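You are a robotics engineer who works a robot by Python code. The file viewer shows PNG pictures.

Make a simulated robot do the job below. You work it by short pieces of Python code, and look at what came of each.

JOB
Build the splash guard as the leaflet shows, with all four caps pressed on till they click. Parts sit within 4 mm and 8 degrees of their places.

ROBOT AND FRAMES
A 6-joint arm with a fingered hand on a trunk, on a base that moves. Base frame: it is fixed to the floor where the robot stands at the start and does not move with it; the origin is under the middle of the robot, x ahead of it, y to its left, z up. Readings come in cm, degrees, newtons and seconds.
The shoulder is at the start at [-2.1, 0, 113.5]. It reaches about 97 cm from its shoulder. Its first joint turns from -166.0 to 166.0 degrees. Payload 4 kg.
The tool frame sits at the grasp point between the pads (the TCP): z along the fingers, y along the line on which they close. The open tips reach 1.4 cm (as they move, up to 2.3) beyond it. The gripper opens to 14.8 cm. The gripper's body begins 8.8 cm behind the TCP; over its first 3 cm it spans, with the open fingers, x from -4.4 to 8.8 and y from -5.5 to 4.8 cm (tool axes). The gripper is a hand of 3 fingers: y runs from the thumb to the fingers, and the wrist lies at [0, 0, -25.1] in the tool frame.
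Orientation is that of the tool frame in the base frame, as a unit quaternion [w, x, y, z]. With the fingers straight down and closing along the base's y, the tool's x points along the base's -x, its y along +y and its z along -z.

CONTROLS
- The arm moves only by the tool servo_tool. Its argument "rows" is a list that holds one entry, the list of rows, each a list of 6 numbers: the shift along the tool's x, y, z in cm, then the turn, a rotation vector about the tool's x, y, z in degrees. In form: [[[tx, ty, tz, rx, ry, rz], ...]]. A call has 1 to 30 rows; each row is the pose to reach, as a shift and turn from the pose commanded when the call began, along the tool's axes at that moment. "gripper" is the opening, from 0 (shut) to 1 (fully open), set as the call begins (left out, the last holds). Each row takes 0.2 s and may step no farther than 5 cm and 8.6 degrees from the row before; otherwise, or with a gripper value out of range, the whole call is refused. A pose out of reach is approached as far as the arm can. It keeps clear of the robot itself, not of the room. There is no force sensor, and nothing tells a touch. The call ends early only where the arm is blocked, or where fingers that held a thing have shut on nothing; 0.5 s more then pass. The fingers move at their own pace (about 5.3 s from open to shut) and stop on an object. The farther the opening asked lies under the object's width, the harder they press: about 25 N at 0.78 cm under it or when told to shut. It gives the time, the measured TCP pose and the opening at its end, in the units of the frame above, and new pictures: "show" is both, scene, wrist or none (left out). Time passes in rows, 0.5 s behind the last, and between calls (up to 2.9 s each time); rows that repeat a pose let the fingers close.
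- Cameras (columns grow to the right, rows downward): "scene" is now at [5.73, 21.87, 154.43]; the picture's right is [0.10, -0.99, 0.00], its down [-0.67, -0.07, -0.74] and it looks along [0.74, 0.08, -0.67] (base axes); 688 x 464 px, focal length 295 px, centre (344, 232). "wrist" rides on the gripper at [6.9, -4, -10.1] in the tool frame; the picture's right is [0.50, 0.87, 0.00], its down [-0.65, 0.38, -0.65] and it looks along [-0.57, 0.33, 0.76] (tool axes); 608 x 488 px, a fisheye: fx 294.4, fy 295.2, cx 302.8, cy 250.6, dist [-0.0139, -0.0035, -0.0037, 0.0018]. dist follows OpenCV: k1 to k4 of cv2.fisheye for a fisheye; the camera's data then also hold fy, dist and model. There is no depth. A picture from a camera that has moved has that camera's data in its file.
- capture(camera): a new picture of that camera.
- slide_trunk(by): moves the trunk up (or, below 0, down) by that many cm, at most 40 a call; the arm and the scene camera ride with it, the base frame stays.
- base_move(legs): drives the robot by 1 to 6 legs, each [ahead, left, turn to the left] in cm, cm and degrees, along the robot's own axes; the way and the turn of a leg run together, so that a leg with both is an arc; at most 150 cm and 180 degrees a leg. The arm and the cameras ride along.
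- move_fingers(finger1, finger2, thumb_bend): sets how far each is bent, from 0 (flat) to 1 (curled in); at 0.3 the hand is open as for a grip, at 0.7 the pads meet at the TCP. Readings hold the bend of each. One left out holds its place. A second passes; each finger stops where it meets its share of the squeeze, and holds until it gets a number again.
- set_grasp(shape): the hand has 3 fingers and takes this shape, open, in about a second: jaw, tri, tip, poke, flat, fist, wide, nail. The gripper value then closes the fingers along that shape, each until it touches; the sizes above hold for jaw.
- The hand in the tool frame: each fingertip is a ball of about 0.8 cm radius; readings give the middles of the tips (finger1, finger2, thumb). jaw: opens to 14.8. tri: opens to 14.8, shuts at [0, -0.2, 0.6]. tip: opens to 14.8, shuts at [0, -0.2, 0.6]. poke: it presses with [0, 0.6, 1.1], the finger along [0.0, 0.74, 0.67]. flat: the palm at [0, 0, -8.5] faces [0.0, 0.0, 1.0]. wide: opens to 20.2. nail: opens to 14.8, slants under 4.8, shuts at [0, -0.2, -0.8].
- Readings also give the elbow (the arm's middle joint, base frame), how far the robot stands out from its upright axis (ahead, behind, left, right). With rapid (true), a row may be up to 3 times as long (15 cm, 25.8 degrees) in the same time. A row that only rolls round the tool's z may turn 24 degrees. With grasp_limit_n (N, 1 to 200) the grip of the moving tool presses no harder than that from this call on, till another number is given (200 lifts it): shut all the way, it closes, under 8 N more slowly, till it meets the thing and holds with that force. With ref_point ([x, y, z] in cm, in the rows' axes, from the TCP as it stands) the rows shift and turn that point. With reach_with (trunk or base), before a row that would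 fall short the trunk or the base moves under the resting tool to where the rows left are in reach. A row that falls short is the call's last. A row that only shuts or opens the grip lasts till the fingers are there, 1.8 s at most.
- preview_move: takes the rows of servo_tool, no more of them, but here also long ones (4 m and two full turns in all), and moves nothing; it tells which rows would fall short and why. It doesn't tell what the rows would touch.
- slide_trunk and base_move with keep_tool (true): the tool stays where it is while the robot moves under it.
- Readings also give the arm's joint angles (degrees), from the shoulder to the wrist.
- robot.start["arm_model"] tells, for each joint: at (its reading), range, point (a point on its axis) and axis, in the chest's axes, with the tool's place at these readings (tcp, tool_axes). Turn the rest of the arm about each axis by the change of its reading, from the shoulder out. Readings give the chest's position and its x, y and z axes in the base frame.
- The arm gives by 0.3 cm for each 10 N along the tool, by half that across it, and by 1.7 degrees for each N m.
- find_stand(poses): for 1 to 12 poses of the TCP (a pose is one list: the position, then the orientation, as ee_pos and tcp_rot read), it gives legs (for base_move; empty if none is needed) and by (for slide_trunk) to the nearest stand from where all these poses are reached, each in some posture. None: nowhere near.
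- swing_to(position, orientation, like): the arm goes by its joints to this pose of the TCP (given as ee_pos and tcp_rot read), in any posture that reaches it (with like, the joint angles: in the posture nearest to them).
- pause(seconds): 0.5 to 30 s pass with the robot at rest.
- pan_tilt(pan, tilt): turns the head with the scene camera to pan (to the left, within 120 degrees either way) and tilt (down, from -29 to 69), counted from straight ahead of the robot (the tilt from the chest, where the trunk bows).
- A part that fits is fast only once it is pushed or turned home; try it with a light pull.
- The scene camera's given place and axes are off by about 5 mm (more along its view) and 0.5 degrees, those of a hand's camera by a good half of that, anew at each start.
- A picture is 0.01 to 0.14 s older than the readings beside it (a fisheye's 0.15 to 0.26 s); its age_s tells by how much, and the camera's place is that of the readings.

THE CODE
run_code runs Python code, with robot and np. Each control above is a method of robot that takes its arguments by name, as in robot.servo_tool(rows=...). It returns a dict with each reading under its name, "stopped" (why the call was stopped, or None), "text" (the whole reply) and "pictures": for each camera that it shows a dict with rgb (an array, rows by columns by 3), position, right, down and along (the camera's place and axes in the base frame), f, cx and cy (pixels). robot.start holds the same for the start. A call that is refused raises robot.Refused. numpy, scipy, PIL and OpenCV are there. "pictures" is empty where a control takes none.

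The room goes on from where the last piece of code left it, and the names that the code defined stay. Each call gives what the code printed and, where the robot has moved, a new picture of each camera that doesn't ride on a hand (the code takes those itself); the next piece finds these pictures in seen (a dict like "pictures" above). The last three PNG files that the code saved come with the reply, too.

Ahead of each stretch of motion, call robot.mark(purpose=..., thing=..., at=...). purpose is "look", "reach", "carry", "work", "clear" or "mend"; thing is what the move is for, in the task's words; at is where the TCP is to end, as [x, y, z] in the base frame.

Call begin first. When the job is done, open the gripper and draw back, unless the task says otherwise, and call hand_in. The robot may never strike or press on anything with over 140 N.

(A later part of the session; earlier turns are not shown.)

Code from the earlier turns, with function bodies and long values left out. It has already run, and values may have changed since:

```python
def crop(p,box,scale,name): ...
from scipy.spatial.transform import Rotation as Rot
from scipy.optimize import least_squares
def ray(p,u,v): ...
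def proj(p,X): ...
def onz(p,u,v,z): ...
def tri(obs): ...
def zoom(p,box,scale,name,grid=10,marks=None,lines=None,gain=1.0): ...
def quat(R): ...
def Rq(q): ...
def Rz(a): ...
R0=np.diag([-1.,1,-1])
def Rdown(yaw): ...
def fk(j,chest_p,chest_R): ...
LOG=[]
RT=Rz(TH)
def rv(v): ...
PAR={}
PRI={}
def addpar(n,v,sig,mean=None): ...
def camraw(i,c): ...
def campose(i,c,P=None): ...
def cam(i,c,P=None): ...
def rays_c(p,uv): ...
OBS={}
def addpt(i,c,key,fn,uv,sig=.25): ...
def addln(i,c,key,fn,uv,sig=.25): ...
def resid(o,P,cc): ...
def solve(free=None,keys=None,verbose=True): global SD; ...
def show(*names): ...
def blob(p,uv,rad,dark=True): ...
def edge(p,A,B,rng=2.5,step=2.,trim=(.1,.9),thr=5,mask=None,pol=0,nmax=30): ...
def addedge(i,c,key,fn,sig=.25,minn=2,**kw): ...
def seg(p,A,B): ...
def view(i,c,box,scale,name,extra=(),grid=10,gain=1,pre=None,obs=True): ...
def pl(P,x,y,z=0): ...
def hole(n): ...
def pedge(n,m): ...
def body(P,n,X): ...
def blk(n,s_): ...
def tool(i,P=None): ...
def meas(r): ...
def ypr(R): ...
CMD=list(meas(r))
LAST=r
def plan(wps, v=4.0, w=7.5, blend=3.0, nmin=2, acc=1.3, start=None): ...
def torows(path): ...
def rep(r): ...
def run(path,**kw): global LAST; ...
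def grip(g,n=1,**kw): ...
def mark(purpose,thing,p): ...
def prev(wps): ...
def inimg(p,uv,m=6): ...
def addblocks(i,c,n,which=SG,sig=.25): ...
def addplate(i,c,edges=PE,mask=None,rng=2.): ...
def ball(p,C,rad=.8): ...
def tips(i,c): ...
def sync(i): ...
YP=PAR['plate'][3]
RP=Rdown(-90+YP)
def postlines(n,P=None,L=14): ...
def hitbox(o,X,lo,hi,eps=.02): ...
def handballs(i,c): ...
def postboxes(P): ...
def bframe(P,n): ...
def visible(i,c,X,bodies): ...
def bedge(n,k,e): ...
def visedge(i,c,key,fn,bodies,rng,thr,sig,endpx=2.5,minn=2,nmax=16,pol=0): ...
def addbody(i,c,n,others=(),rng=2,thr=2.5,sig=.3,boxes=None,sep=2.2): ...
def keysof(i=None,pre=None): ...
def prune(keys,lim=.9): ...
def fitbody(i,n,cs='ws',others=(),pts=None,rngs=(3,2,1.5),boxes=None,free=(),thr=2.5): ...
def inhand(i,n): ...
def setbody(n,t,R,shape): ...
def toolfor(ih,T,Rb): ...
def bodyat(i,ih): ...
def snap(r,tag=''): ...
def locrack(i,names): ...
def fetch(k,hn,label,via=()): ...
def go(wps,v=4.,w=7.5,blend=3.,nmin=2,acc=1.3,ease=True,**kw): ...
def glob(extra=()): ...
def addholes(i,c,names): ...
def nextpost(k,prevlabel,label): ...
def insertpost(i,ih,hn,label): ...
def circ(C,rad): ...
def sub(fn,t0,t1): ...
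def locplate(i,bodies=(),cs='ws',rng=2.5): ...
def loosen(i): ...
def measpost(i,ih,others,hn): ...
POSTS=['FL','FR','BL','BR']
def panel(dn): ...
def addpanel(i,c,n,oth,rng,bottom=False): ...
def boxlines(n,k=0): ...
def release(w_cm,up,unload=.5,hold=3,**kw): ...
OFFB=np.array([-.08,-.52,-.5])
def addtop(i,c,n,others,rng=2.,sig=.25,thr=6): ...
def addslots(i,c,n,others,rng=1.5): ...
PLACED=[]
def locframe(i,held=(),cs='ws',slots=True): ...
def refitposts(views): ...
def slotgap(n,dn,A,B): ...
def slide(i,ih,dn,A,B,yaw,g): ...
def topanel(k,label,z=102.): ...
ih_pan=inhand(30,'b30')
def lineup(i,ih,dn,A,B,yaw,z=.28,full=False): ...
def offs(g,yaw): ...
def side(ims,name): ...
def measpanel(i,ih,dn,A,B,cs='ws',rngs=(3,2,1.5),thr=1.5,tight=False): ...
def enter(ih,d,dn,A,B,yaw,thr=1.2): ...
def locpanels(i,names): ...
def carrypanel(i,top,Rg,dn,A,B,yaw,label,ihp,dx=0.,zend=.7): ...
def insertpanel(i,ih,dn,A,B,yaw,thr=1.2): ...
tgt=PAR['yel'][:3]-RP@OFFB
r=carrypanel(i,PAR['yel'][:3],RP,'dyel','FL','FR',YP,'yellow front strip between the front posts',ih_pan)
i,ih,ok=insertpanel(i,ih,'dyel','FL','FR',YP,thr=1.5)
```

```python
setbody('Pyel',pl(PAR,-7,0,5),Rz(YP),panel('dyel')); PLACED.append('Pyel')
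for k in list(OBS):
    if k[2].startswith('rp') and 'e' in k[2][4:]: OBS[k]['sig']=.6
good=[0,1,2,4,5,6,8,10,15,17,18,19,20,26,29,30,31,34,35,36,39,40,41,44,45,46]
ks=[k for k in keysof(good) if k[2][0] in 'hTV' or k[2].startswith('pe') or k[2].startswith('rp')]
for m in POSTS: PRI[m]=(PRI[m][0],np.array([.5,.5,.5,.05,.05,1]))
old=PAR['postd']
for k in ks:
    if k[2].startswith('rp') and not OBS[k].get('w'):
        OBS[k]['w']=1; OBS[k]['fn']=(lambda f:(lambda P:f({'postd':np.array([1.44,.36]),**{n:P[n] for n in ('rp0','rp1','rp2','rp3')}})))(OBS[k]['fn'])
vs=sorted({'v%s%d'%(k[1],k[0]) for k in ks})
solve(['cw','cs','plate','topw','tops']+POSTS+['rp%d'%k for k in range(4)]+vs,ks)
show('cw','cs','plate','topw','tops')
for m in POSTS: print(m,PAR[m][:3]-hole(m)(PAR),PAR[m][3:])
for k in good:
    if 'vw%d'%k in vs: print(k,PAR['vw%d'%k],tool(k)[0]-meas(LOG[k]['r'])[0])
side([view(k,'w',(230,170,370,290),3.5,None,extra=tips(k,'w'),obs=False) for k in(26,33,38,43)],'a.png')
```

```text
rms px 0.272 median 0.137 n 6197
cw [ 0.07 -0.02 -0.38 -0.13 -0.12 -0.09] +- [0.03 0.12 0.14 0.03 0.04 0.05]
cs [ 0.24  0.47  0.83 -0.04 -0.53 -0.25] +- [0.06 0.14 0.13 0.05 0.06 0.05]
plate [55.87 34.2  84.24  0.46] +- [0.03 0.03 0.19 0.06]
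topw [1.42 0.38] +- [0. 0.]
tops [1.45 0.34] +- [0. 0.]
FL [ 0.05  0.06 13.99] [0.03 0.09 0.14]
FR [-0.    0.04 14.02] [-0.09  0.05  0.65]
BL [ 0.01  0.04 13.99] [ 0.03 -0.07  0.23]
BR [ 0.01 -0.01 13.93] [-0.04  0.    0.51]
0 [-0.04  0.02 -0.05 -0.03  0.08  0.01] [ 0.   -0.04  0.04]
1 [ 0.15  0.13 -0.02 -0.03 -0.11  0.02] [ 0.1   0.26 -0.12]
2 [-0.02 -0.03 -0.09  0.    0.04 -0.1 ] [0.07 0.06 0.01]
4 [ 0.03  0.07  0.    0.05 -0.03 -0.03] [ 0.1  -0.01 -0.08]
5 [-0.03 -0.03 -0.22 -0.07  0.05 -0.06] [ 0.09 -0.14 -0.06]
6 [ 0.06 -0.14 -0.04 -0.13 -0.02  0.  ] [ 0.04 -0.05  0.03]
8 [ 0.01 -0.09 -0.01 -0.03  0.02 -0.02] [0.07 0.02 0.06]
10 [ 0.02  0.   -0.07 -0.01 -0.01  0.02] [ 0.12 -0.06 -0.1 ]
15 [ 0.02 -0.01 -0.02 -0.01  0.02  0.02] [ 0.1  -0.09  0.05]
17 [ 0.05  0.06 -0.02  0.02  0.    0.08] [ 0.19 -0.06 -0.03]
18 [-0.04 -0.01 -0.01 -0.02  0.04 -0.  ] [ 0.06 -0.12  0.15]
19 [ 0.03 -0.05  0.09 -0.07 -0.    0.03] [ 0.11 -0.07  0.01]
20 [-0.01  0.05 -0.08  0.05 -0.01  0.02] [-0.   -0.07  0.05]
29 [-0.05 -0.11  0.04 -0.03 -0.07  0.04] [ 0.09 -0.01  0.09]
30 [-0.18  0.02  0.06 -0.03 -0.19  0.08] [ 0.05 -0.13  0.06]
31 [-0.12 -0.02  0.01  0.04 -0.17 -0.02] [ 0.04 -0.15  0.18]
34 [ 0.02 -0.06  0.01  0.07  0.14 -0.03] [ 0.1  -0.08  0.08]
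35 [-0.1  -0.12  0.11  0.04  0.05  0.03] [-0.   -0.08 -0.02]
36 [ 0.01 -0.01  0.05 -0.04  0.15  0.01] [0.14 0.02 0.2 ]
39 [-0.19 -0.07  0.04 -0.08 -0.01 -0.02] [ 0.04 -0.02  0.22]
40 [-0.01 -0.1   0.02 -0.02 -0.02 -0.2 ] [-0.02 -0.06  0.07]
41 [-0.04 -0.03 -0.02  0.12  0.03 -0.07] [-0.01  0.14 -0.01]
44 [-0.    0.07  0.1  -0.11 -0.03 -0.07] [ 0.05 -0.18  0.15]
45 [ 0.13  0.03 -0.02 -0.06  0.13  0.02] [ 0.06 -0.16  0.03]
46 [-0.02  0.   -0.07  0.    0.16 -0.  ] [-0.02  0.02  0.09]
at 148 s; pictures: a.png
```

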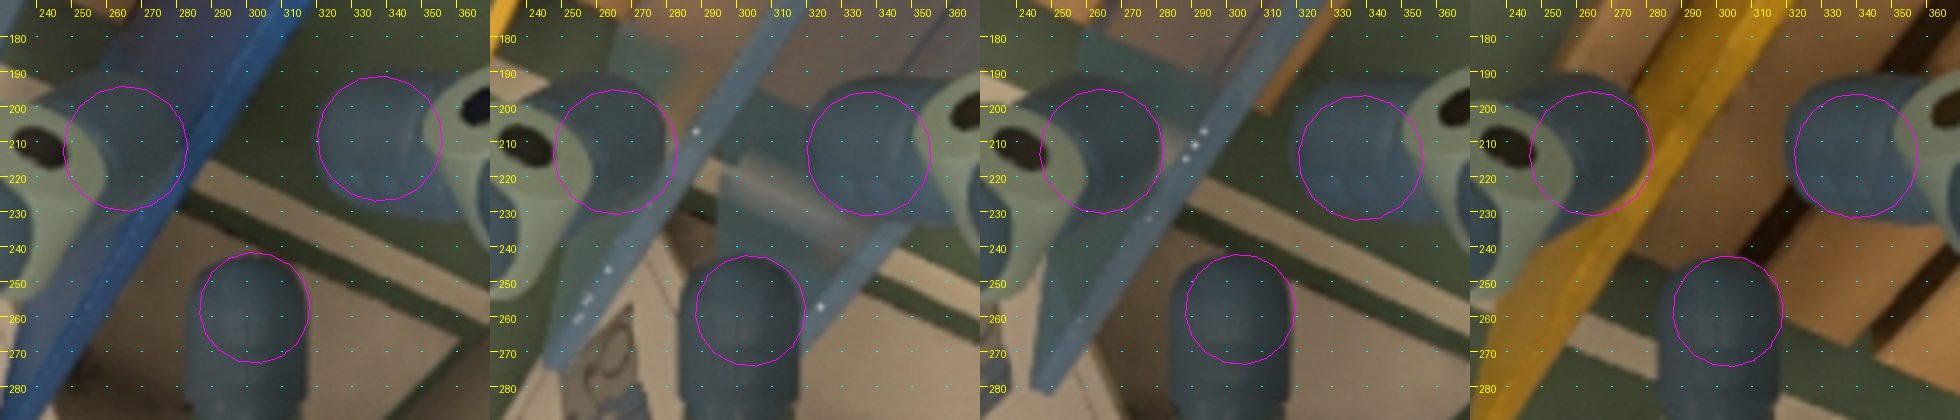

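```python
YP=PAR['plate'][3]; RP=Rdown(-90+YP)
for n,t,y,dn in[('Pblue',(7,0,13),0,'dblue'),('Pleft',(0,10,13),90,'dclr'),('Pright',(0,-10,13),90,'dclr'),('Pyel',(-7,0,5),0,'dyel')]: setbody(n,pl(PAR,*t),Rz(YP+y),panel(dn))
for k in(12,32,42,47,16,21,25): solve(['vw%d'%k,'vs%d'%k],[q for q in keysof(k) if q[2][0] in 'hTV' or q[2].startswith('pe') or (q[2].startswith('rp'))],verbose=False)
addpar('dcap',[1.5,.5],[.1,.15])
def capbox(P): h_,t=P['dcap']; return [(np.array([-h_,-h_,-t]),np.array([h_,h_,0]))]
def yawof(p,uvs,z):
    X=np.array([onz(p,*uv,z) for uv in uvs]); c=X.mean(0); a=np.angle(np.exp(4j*np.arctan2(X[:,1]-c[1],X[:,0]-c[0])).sum()*-1)/4
    print(c,np.degrees(a),np.linalg.norm(X-c,axis=1)/2**.5); return c,np.degrees(a)
for n,(p,uvs) in dict(c1=(cam(32,'w'),[(407,135.5),(427.5,158),(405.5,177.5),(385.5,156.5)]),c2=(cam(1,'w'),[(443.5,102.3),(457.5,114),(446.8,128.7),(433,117.8)]),c3=(cam(1,'s'),[(547,426.2),(560,441),(550.3,449.3),(537.2,433.7)])).items():
    c,y=yawof(p,uvs,83.25); setbody(n,c,Rz(y),capbox); PRI[n]=(PRI[n][0],np.array([1,1,.5,.1,.1,10]))
CV=dict(c1=[(2,'w'),(18,'w'),(20,'w'),(32,'w'),(1,'w'),(1,'s'),(0,'s')],c2=[(1,'w'),(2,'w'),(4,'w'),(5,'w'),(15,'w'),(17,'w'),(29,'w'),(32,'w'),(39,'w'),(1,'s'),(0,'s')],c3=[(1,'w'),(0,'w'),(12,'w'),(29,'w'),(32,'w'),(1,'s'),(0,'s')])
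for g in(1.5,1.2,1):
    for n in CV:
        for i_,c in CV[n]: addbody(i_,c,n,rng=g,thr=3)
    ks=sum([keysof(None,n+'_') for n in CV],[]); solve(list(CV)+['dcap'],ks)
show(*CV,'dcap')
def around(i,c,X,rad,px=480,**kw):
    u,v=np.round(proj(cam(i,c),X)).astype(int); return view(i,c,(u-rad,v-rad,u+rad,v+rad),px/2/rad,None,**kw)
side([around(k,'w',PAR['c2'][:3],r_,gain=1.7) for k,r_ in((4,36),(17,20),(32,22))],'a.png')
side([around(17,'w',PAR['c2'][:3],16,gain=2.5,obs=False),around(32,'w',PAR['c3'][:3],13,gain=2.5,obs=False),view(32,'w',(460,298,488,326),17,None,gain=2.5,obs=False)],'b.png')
# table height from the tape's and the leaflet's corners
print(tri([(cam(43,'w'),462,95.5),(cam(1,'w'),319,225.5),(cam(1,'s'),446.7,308.6),(cam(42,'w'),119,229.5),(cam(39,'w'),159.5,169.5)]))
print(tri([(cam(1,'w'),409.3,211),(cam(1,'w'),409.3,211),(cam(0,'s'),309.5,290)])[0],[(dz,proj(cam(1,'w'),pl(PAR,-9.5,-12.5,-dz))) for dz in(2,2.1,2.2,2.3)],[(dz,proj(cam(17,'w'),pl(PAR,-9.5,12.5,-dz))) for dz in(2,2.2)])
```

```text
[71.7  37.61 83.25] -8.731784745515377 [1.46 1.44 1.46 1.4 ]
[49.29 14.92 83.25] 2.7994055994022493 [1.47 1.44 1.45 1.42]
[46.87 -5.45 83.25] 32.95210833411527 [1.45 1.45 1.46 1.46]
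rms px 0.597 median 0.328 n 716
rms px 0.446 median 0.217 n 826
rms px 0.375 median 0.221 n 866
c1 [71.89 37.55 83.26 -0.03  0.09 -9.38] +- [0.01 0.01 0.02 0.1  0.1  0.26]
c2 [49.29 15.06 83.16 -0.05  0.05  2.71] +- [0.   0.01 0.01 0.1  0.1  0.22]
c3 [47.02 -5.51 83.15  0.02 -0.   32.68] +- [0.01 0.01 0.01 0.1  0.1  0.43]
dcap [1.51 0.63] +- [0.   0.01]
(array([75.82, 10.05, 82.4 ]), [array([0.6, 1.5]), array([ 0.4, -0.1]), array([0.2, 0. ]), array([-0.1, -0.3]), array([0.4, 0.1])])
[65.57 21.91 81.95] [(2, array([480.8 , 126.75])), (2.1, array([480.49, 126.54])), (2.2, array([480.19, 126.33])), (2.3, array([479.88, 126.12]))] [(2, array([283.76,  97.75])), (2.2, array([283.84,  97.2 ]))]
at 148 s; pictures: a.png, b.png
```

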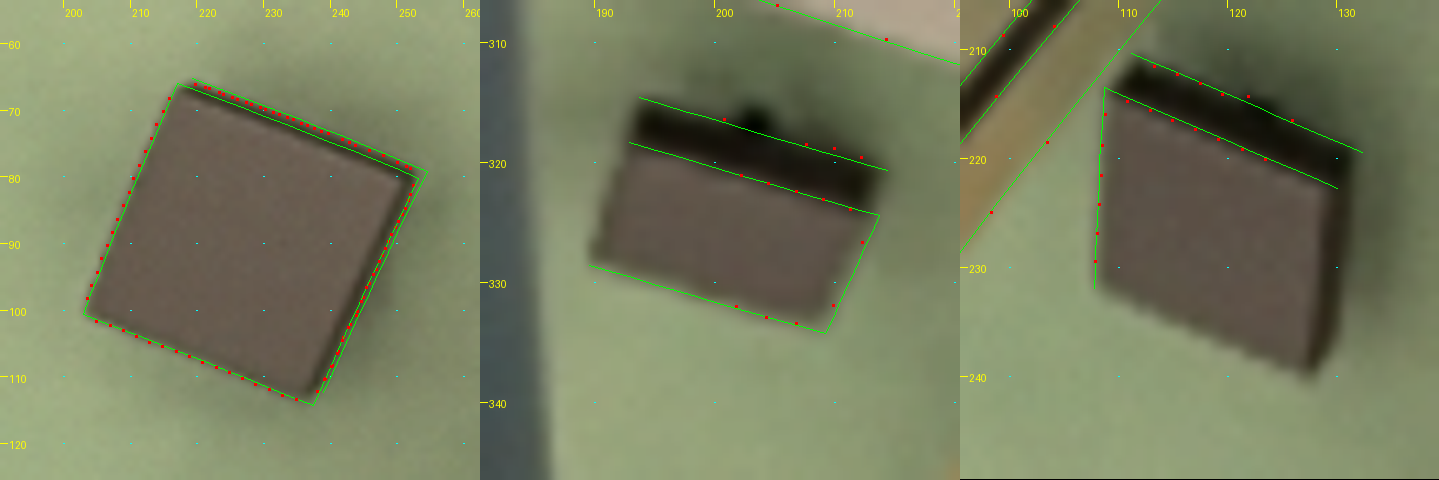

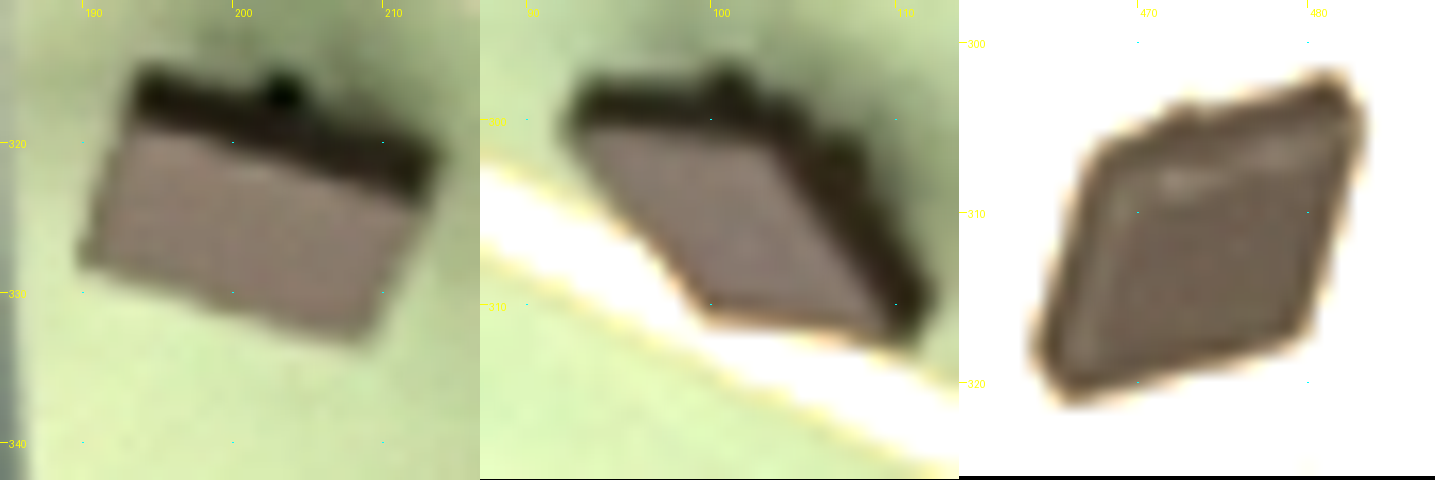

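```python
def ik(p,R,r=None,j0=None):
    r=r or LAST; cp=np.array(r['chest position']); cR=np.array(r['chest axes']).T; j0=np.array(j0 if j0 is not None else r['joint angles'],float)
    def f(j):
        t,Rr=fk(j,cp,cR); return np.concatenate([t-RT@np.array(p,float),20*Rot.from_matrix(Rr.T@RT@R).as_rotvec(),[j[2]]])
    o=least_squares(f,j0); return np.round(o.x,1),round(o.cost,4)
print(LAST['text'])
for n,ys in dict(c2=[2.7,-87.3],c3=[32.7,-57.3],c1=[-99.4]).items():
    for y in ys:
        for dz in(8,.3): print(n,y,dz,ik(PAR[n][:3]+[0,0,dz],Rdown(y),j0=[0,25,130,0,0,15,-91-y][:2]+[0,130,0,15,-91-y]))
p=cam(32,'w')
for uv in [(517.5,69),(480,115),(440,165)]: print(onz(p,*uv,82.4))
p=cam(18,'w')
for uv in [(399,190),(470,105)]: print(onz(p,*uv,82.4))
print(onz(cam(1,'s'),298.5,296.5,82.4))
```

```text
time_s: 147.6
ee_pos: [38.97, 45.58, 88.25]
tcp_rot: [-0.006, 0.607, 0.795, -0.002]
grip_width: 0.63
shape: jaw
bend: [0.71, 0.71, 0.68]
fingertips: [[0.57, 0.44, 0.37], [-0.45, 0.44, 0.47], [0.03, -1.05, 0.41]]
joint angles: [-35.8, 24.2, 0.0, 128.4, -9.5, 22.3, 43.8]
elbow: [30.39, 31.55, 143.92]
joints allow a turn about the tool's z of: [130.0, -210.0]
trunk travel left (down, up): [-28.4, 3.3]
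robot x, y, heading: [16.81, 16.69, 14.9]
stands out: [34.9, 27.1, 33.0, 26.0]
chest position: [11.91, 15.29, 113.98]
chest axes: [[0.9602, 0.2514, -0.1219], [-0.2532, 0.9674, 0.0001], [0.1179, 0.0307, 0.9925]]
head pan, tilt: [5.8, 42.2]
c2 2.7 8 (array([ -6.4,  12.6,  -0. , 141.3,  -2.4,  19.2, -84.2]), np.float64(0.0))
c2 2.7 0.3 (array([ -6.2,  26.9,   0. , 140.7,  -8.1,   5.4, -78.7]), np.float64(0.0))
c2 -87.3 8 (array([ -6.4,  12.6,  -0. , 141.3,  -2.4,  19.2,   5.8]), np.float64(0.0))
c2 -87.3 0.3 (array([ -6.2,  26.9,   0. , 140.7,  -8. ,   5.5,  11.3]), np.float64(0.0))
c3 32.7 8 (array([  31.4,   15.6,   -0. ,  137.1,    9.9,   21.6, -163.3]), np.float64(0.0))
c3 32.7 0.3 (array([  30.6,   28.9,   -0. ,  136.6,   22.8,    9.2, -175.8]), np.float64(0.0))
c3 -57.3 8 (array([ 31.4,  15.6,  -0. , 137.1,   9.9,  21.6, -73.3]), np.float64(0.0))
c3 -57.3 0.3 (array([ 30.6,  28.9,  -0. , 136.6,  22.8,   9.2, -85.8]), np.float64(0.0))
c1 -99.4 8 (array([-26.2,  42.1,  -0. ,  81.7,  -4. ,  50. ,  37.9]), np.float64(0.0))
c1 -99.4 0.3 (array([-25.8,  49.7,   0. ,  81.3,  -4.5,  42.8,  38.2]), np.float64(0.0))
[75.29 51.97 82.4 ]
[75.25 45.41 82.4 ]
[75.47 38.91 82.4 ]
[75.88 23.54 82.4 ]
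[76.03 35.65 82.4 ]
[75.46 52.13 82.4 ]
at 148 s; pictures: none, as the robot has not moved
```

```python
CMD[0]=CMD[0]+[.03,.08,0]
mark('clear','yellow front strip',[CMD[0][0],CMD[0][1],102])
r=go([(CMD[0]+[0,0,.05],None)],nmin=2,ease=False,gripper=5.2/14.8); assert r['grip_width']>1.8
OFFC=np.array([-.05,-.08-.35,.68-.28])
Rg=Rdown(PAR['c2'][5]); tgt=PAR['c2'][:3]-Rg@OFFC
mark('reach','cap 1',tgt)
r=go([([CMD[0][0],CMD[0][1],102.5],None),([tgt[0],tgt[1]-.5,102.5],Rg),(tgt+[0,0,2.5],Rg)],acc=.8,v=3.5,blend=3.)
i=snap(r,'over c2'); loosen(i)
def meascap(i,t,R,others=(),rngs=(10,6,3,2,1.5),prior=None,name=None,thr=2.5):
    n=name or 'c%dv'%i; setbody(n,t,R,capbox)
    if prior is not None: PRI[n]=(PRI[n][0],np.array(prior,float))
    fitbody(i,n,cs='w',others=others,rngs=rngs,thr=thr); ih=inhand(i,n)
    print('cap in hand',ih[0],ypr(Rdown(0)@ih[1]@R0)); return n,ih
n,ih=meascap(i,*bframe(PAR,'c2'),prior=[.5,.5,.15,.05,.05,2])
view(i,'w',(200,100,410,330),6,'a.png',gain=1.4)
```

```text
t 149.0 stop None | tcp [49.2  34.09 88.17] rot [  0.4    0.6  -89.53] | cmd-meas [0.11 0.01 0.09] | w 5.28 bend [0.56, 0.56, 0.55] tips [[2.93, 1.71, 0.61], [-2.89, 1.78, 0.49], [-0.02, -3.42, 0.62]] | j [-35.8, 24.4, 0.0, 128.4, -9.6, 22.0, 43.9]
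t 154.7 stop None | tcp [49.16 15.52 85.87] rot [ 0.11 -0.01  2.69] | cmd-meas [ 0.05 -0.03  0.19] | w 5.28 bend [0.56, 0.56, 0.56] tips [[2.93, 1.71, 0.61], [-2.89, 1.78, 0.49], [-0.02, -3.42, 0.62]] | j [-6.9, 22.0, 0.0, 141.4, -4.2, 9.7, -81.8]
snap 48 over c2
pruned 1 of 5
rms px 0.314 median 0.261 n 76
c48v [49.51 15.14 83.14 -0.05  0.05  2.45] +- [0.02 0.01 0.04 0.05 0.05 0.28]
cap in hand [-0.28 -0.38  2.97] [-0.16  0.01 -0.17]
at 155 s; pictures: scene, a.png
```

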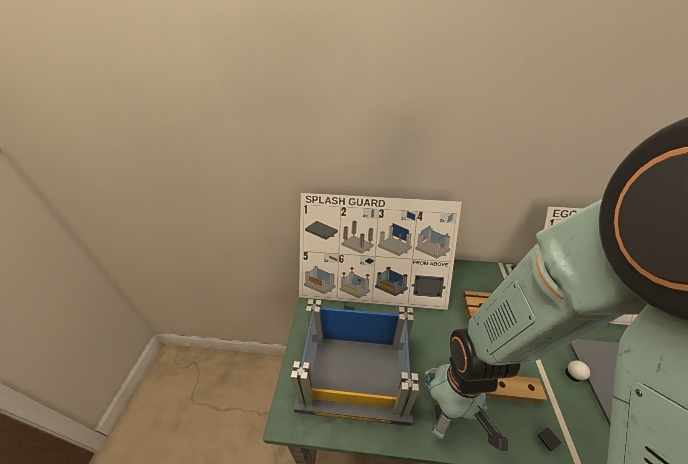

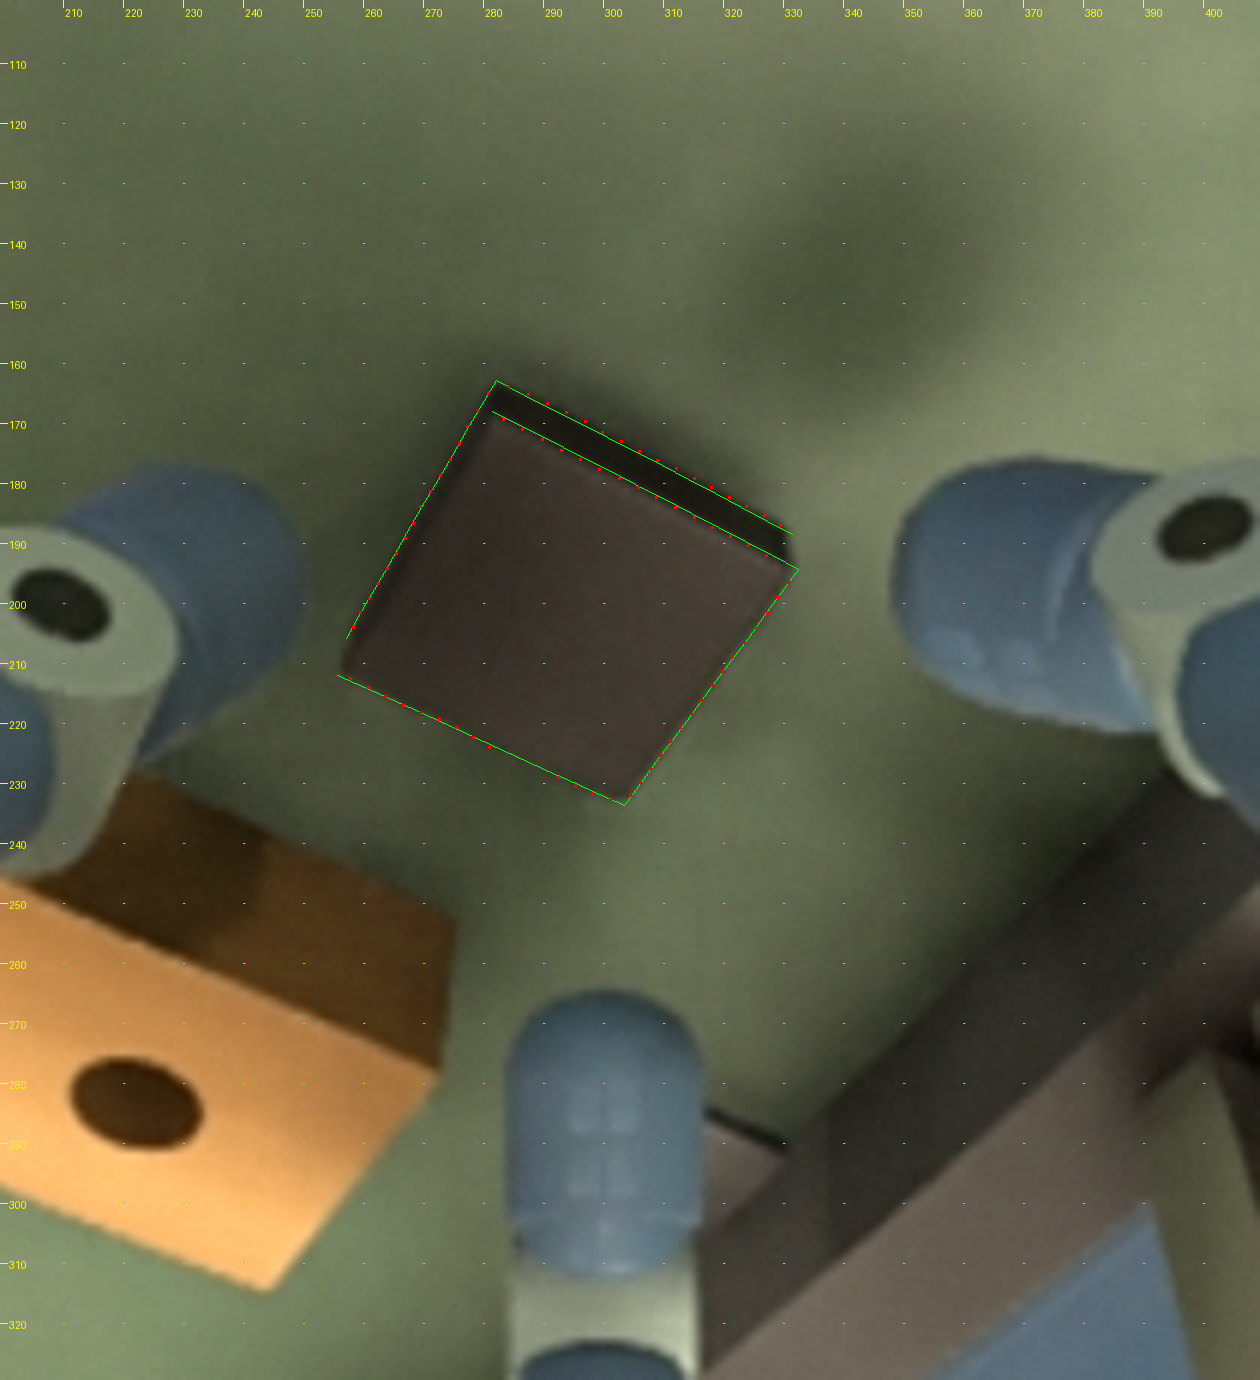

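```python
locplate(i,POSTS+PLACED,cs='w',rng=4); solve(['vw%d'%i],keysof(i,'pe')); show('vw%d'%i)
n,ih=meascap(i,*bodyat(i,ih),prior=[.5,.5,.15,.05,.05,2],rngs=(3,1.5))
sync(i); tgt=PAR[n][:3]-Rg@OFFC; print(tgt)
r=go([(tgt+[0,0,1.2],Rg),(tgt,Rg)],v=.7,acc=.3,blend=.3)
i0=i; i=snap(r,'around c2'); loosen(i)
n,ih=meascap(i,*bframe(PAR,n),prior=[.5,.5,.15,.05,.05,2])
view(i,'w',(200,130,410,330),6,'a.png',gain=1.4)
def fingershift(a,b):
    out=[]
    for u,v in[(210,201),(400,188)]:
        out.append(blob(LOG[b]['w'],(u,v),11)-blob(LOG[a]['w'],(u,v),11))
    return out
print(fingershift(i0,i),tool(i)[0],ypr(tool(i)[1]))
```

```text
rms px 0.111 median 0.093 n 6
vw48 [ 0.   -0.07 -0.06 -0.06 -0.03  0.03] +- [0.08 0.06 0.06 0.11 0.11 0.1 ]
pruned 1 of 5
rms px 0.314 median 0.257 n 76
c48v [49.51 15.06 83.08 -0.11  0.03  2.48] +- [0.02 0.01 0.04 0.05 0.05 0.28]
cap in hand [-0.28 -0.38  2.97] [-0.16  0.01 -0.17]
[49.44 15.48 83.48]
t 156.8 stop None | tcp [49.33 15.52 83.41] rot [ 0.23 -0.02  2.69] | cmd-meas [ 0.11 -0.04  0.07] | w 5.35 bend [0.56, 0.56, 0.56] tips [[2.9, 1.49, 0.52], [-2.89, 1.78, 0.49], [0.0, -3.45, 0.54]] | j [-6.9, 26.8, 0.0, 140.4, -6.5, 5.9, -79.4]
snap 49 around c2
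pruned 2 of 7
rms px 0.312 median 0.183 n 62
c49v [49.63 15.27 82.95 -0.12  0.03  1.87] +- [0.02 0.01 0.02 0.05 0.05 0.22]
cap in hand [-0.22 -0.39  0.51] [-0.38 -0.1  -0.85]
[array([ 0.  , -0.03]), array([-0.32,  0.05])] [49.4  15.65 83.46] [0.26 0.15 2.72]
at 157 s; pictures: scene, a.png
```

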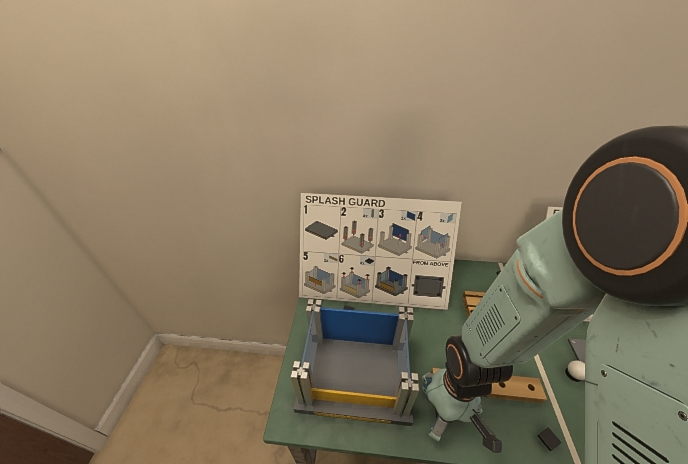

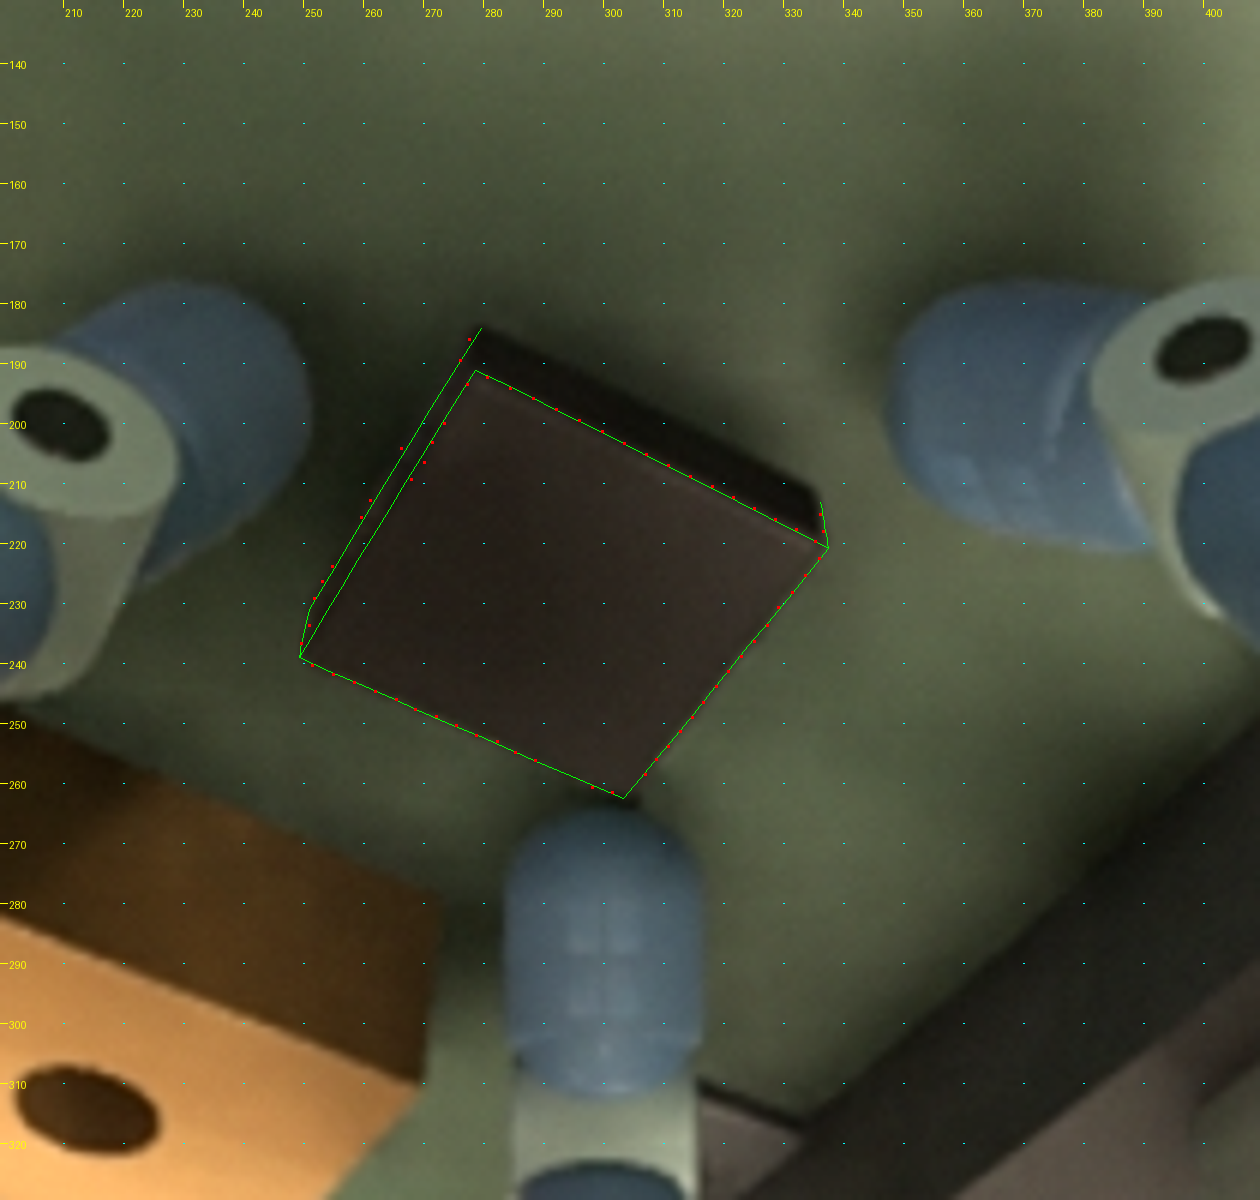

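```python
r=go([(CMD[0]+[.05,0,.02],None)],nmin=2,ease=False,gripper=0,grasp_limit_n=9)
if r['grip_width']>4.0: r=grip(0,n=1)
i=snap(r,'c2 gripped')
view(i,'w',(200,130,410,330),6,'a.png',gain=1.4,extra=[np.array([tool(i)[0]+tool(i)[1]@tool(i-1)[1].T@(q-tool(i-1)[0]) for q in L]) for L in boxlines(n)])
```

```text
t 158.3 stop None | tcp [49.34 15.53 83.4 ] rot [ 0.11 -0.01  2.69] | cmd-meas [ 0.15 -0.05  0.1 ] | w 3.13 bend [0.62, 0.62, 0.62] tips [[2.05, 1.16, 0.47], [-1.96, 1.1, 0.48], [-0.05, -2.1, 0.56]] | j [-7.0, 26.8, 0.0, 140.4, -7.0, 5.8, -78.9]
snap 50 c2 gripped
at 158 s; pictures: scene, a.png
```

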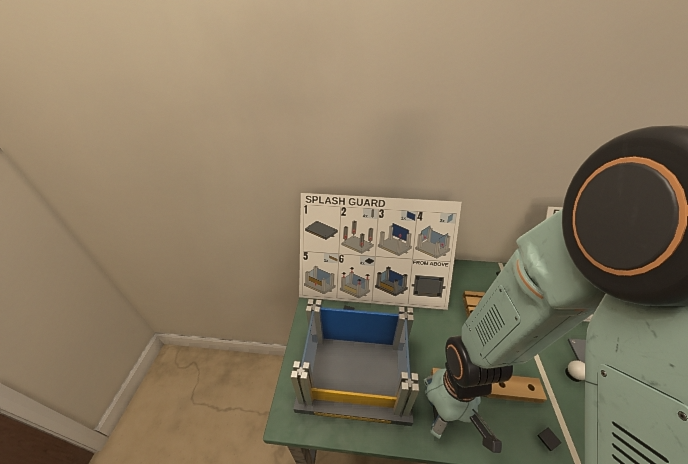

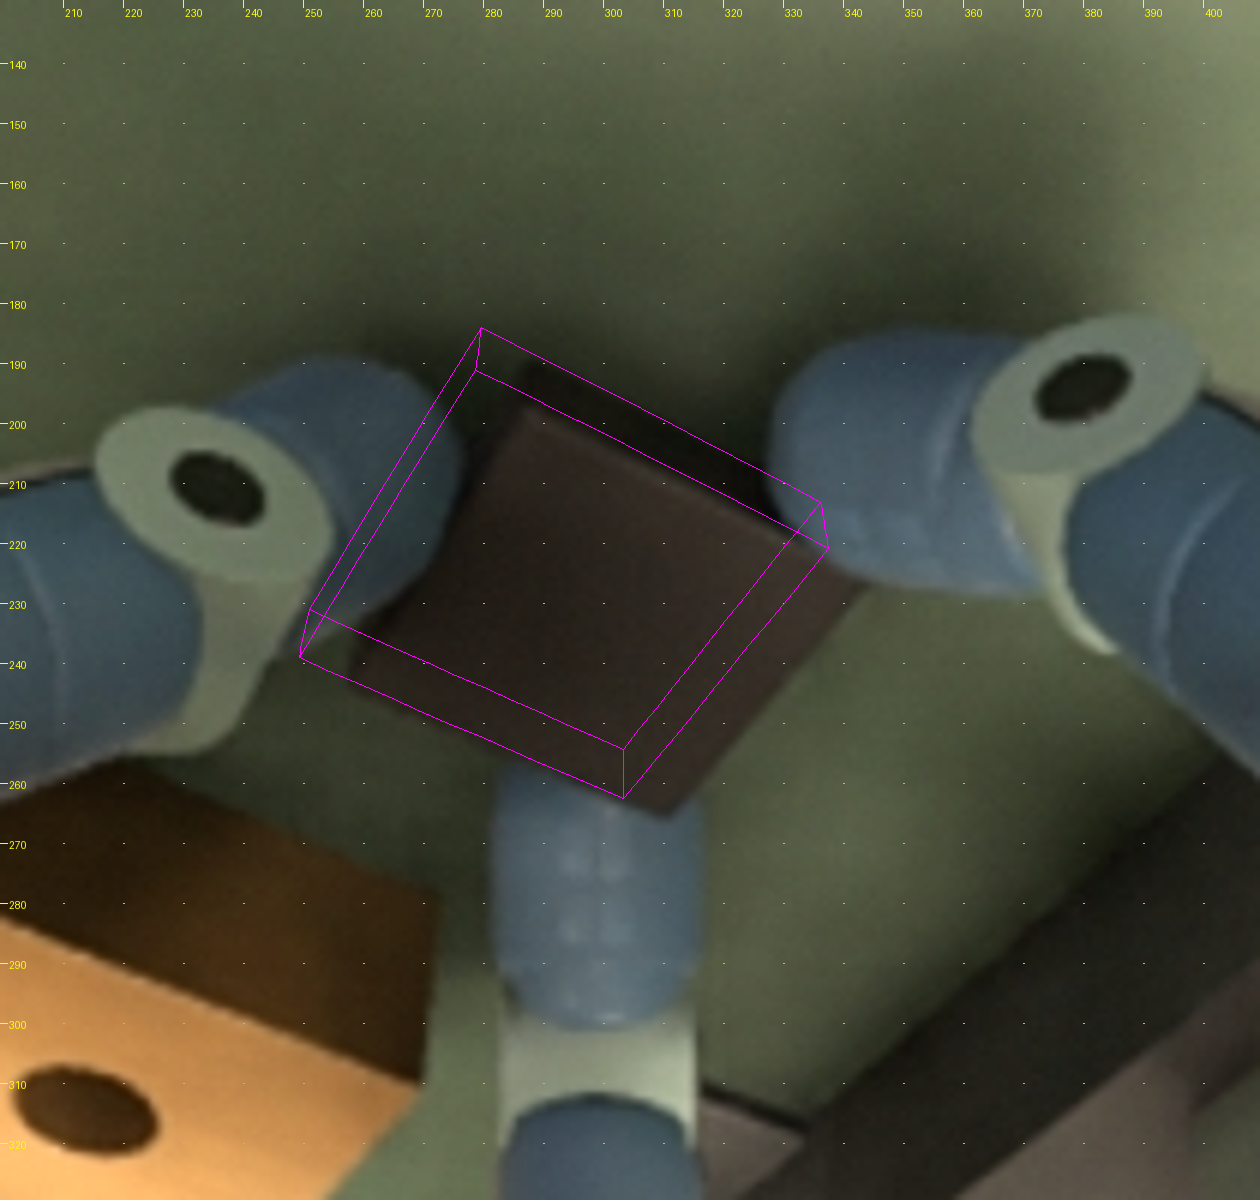

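```python
mark('carry','cap 1 onto the front right post',PAR['FR'][:3]+[0,0,.9])
r=go([(CMD[0]+[0,0,4],None)],v=.9,acc=.4,ease=False)
i=snap(r,'c2 lifted'); loosen(i)
view(i,'w',(220,150,390,310),8,'a.png',gain=1.6)
view(i,'s',(400,370,500,464),9,'b.png',gain=1.3)
```

```text
t 160.1 stop None | tcp [49.36 15.63 87.41] rot [ 0.11 -0.01  2.69] | cmd-meas [ 0.13 -0.14  0.09] | w 3.01 bend [0.62, 0.62, 0.62] tips [[2.06, 1.16, 0.58], [-2.04, 1.2, 0.62], [-0.08, -2.05, 0.51]] | j [-7.1, 19.3, 0.0, 141.1, -3.3, 12.5, -82.6]
snap 51 c2 lifted
at 160 s; pictures: scene, a.png, b.png
```

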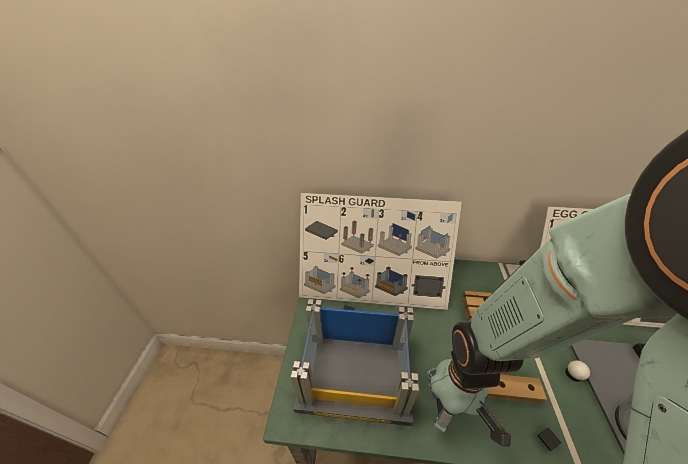

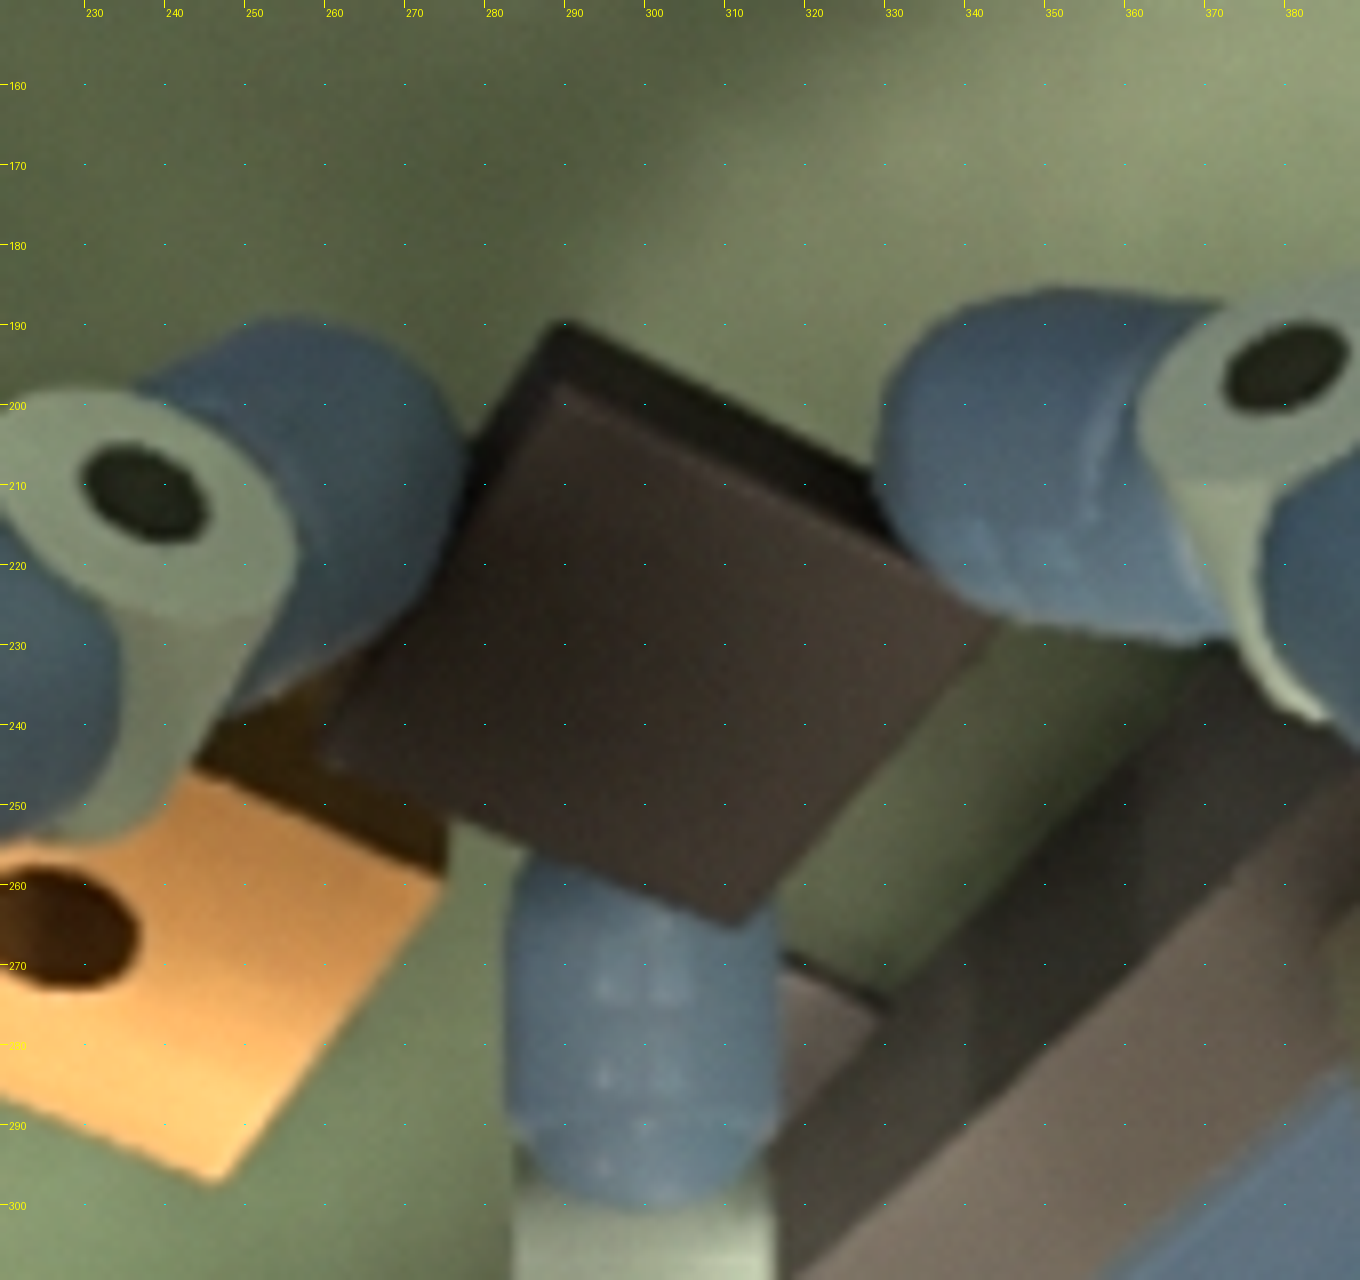

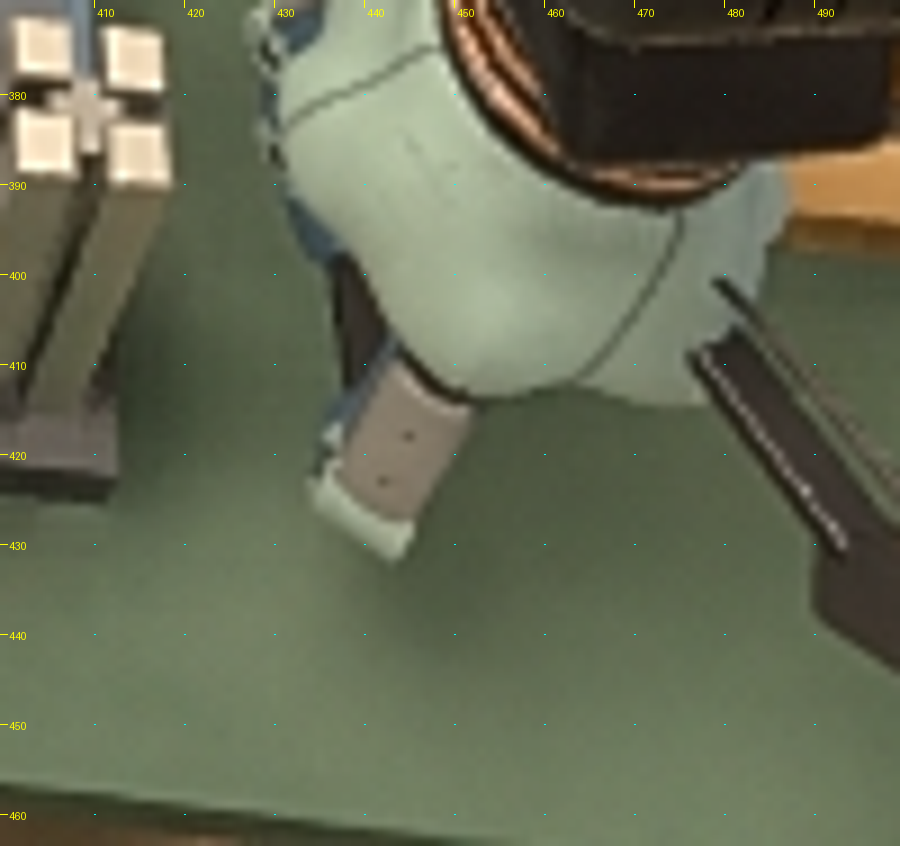

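```python
addpar('dcap',[1.47,.6],[.001,.1])
n='c%dv'%i; setbody(n,*bodyat(i,(np.array([-.08,0,.28]),ih[1])),capbox); PRI[n]=(PRI[n][0],np.array([.5,.5,.1,1.,1.,5]))
fitbody(i,n,cs='w',rngs=(3,2,1.5),thr=1.5,free=['dcap'],pts=[('w',[-1.47,-1.47,0],(288.5,197)),('w',[1.47,1.47,0],(311.5,266.3)),('w',[1.47,-1.47,0],(258.7,244.6))])
ihc=inhand(i,n); print(ihc[0],ypr(Rdown(0)@ihc[1]@R0))
view(i,'w',(220,150,390,310),6,'b.png',gain=1.6)
def capgoal(post,dz): return PAR[post][:3]*[1,1,0]+[0,0,PAR['plate'][2]+14+PAR['dcap'][1]+dz]
def capyaw(post,Rb): y=ypr(Rb@R0)[2]; return PAR[post][5]+90*np.round((y-PAR[post][5])/90)
e=toolfor(ihc,capgoal('FR',2.0),Rz(capyaw('FR',bframe(PAR,n)[1])))
r=go([([CMD[0][0],CMD[0][1],103],None),([e[0][0],e[0][1],103],e[1]),e],v=2.5,acc=.5,blend=2.5)
i=snap(r,'cap over FR'); loosen(i)
n='c%dv'%i; setbody(n,*bodyat(i,ihc),capbox)
view(i,'w',(130,60,480,380),4,'a.png',gain=1.3,extra=boxlines(n)+postlines('FR'))
```

```text
rms px 0.197 median 0.1 n 9
pruned 0 of 6
rms px 0.172 median 0.132 n 45
c51v [49.56 15.52 87.11 -2.   -0.38  1.51] +- [0.04 0.02 0.06 0.51 0.51 0.38]
dcap [1.47 0.75] +- [0.   0.02]
[-0.06  0.02  0.21] [-2.06 -0.33 -1.19]
t 164.0 stop None | tcp [ 48.71  24.24 101.08] rot [2.03 0.58 1.77] | cmd-meas [ 0.18 -0.07  0.11] | w 3.05 bend [0.62, 0.62, 0.62] tips [[2.06, 1.41, 0.46], [-2.04, 1.2, 0.62], [0.01, -2.1, 0.49]] | j [-22.2, -0.4, 0.0, 134.1, -1.0, 39.4, -69.1]
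snap 52 cap over FR
at 164 s; pictures: scene, b.png, a.png
```

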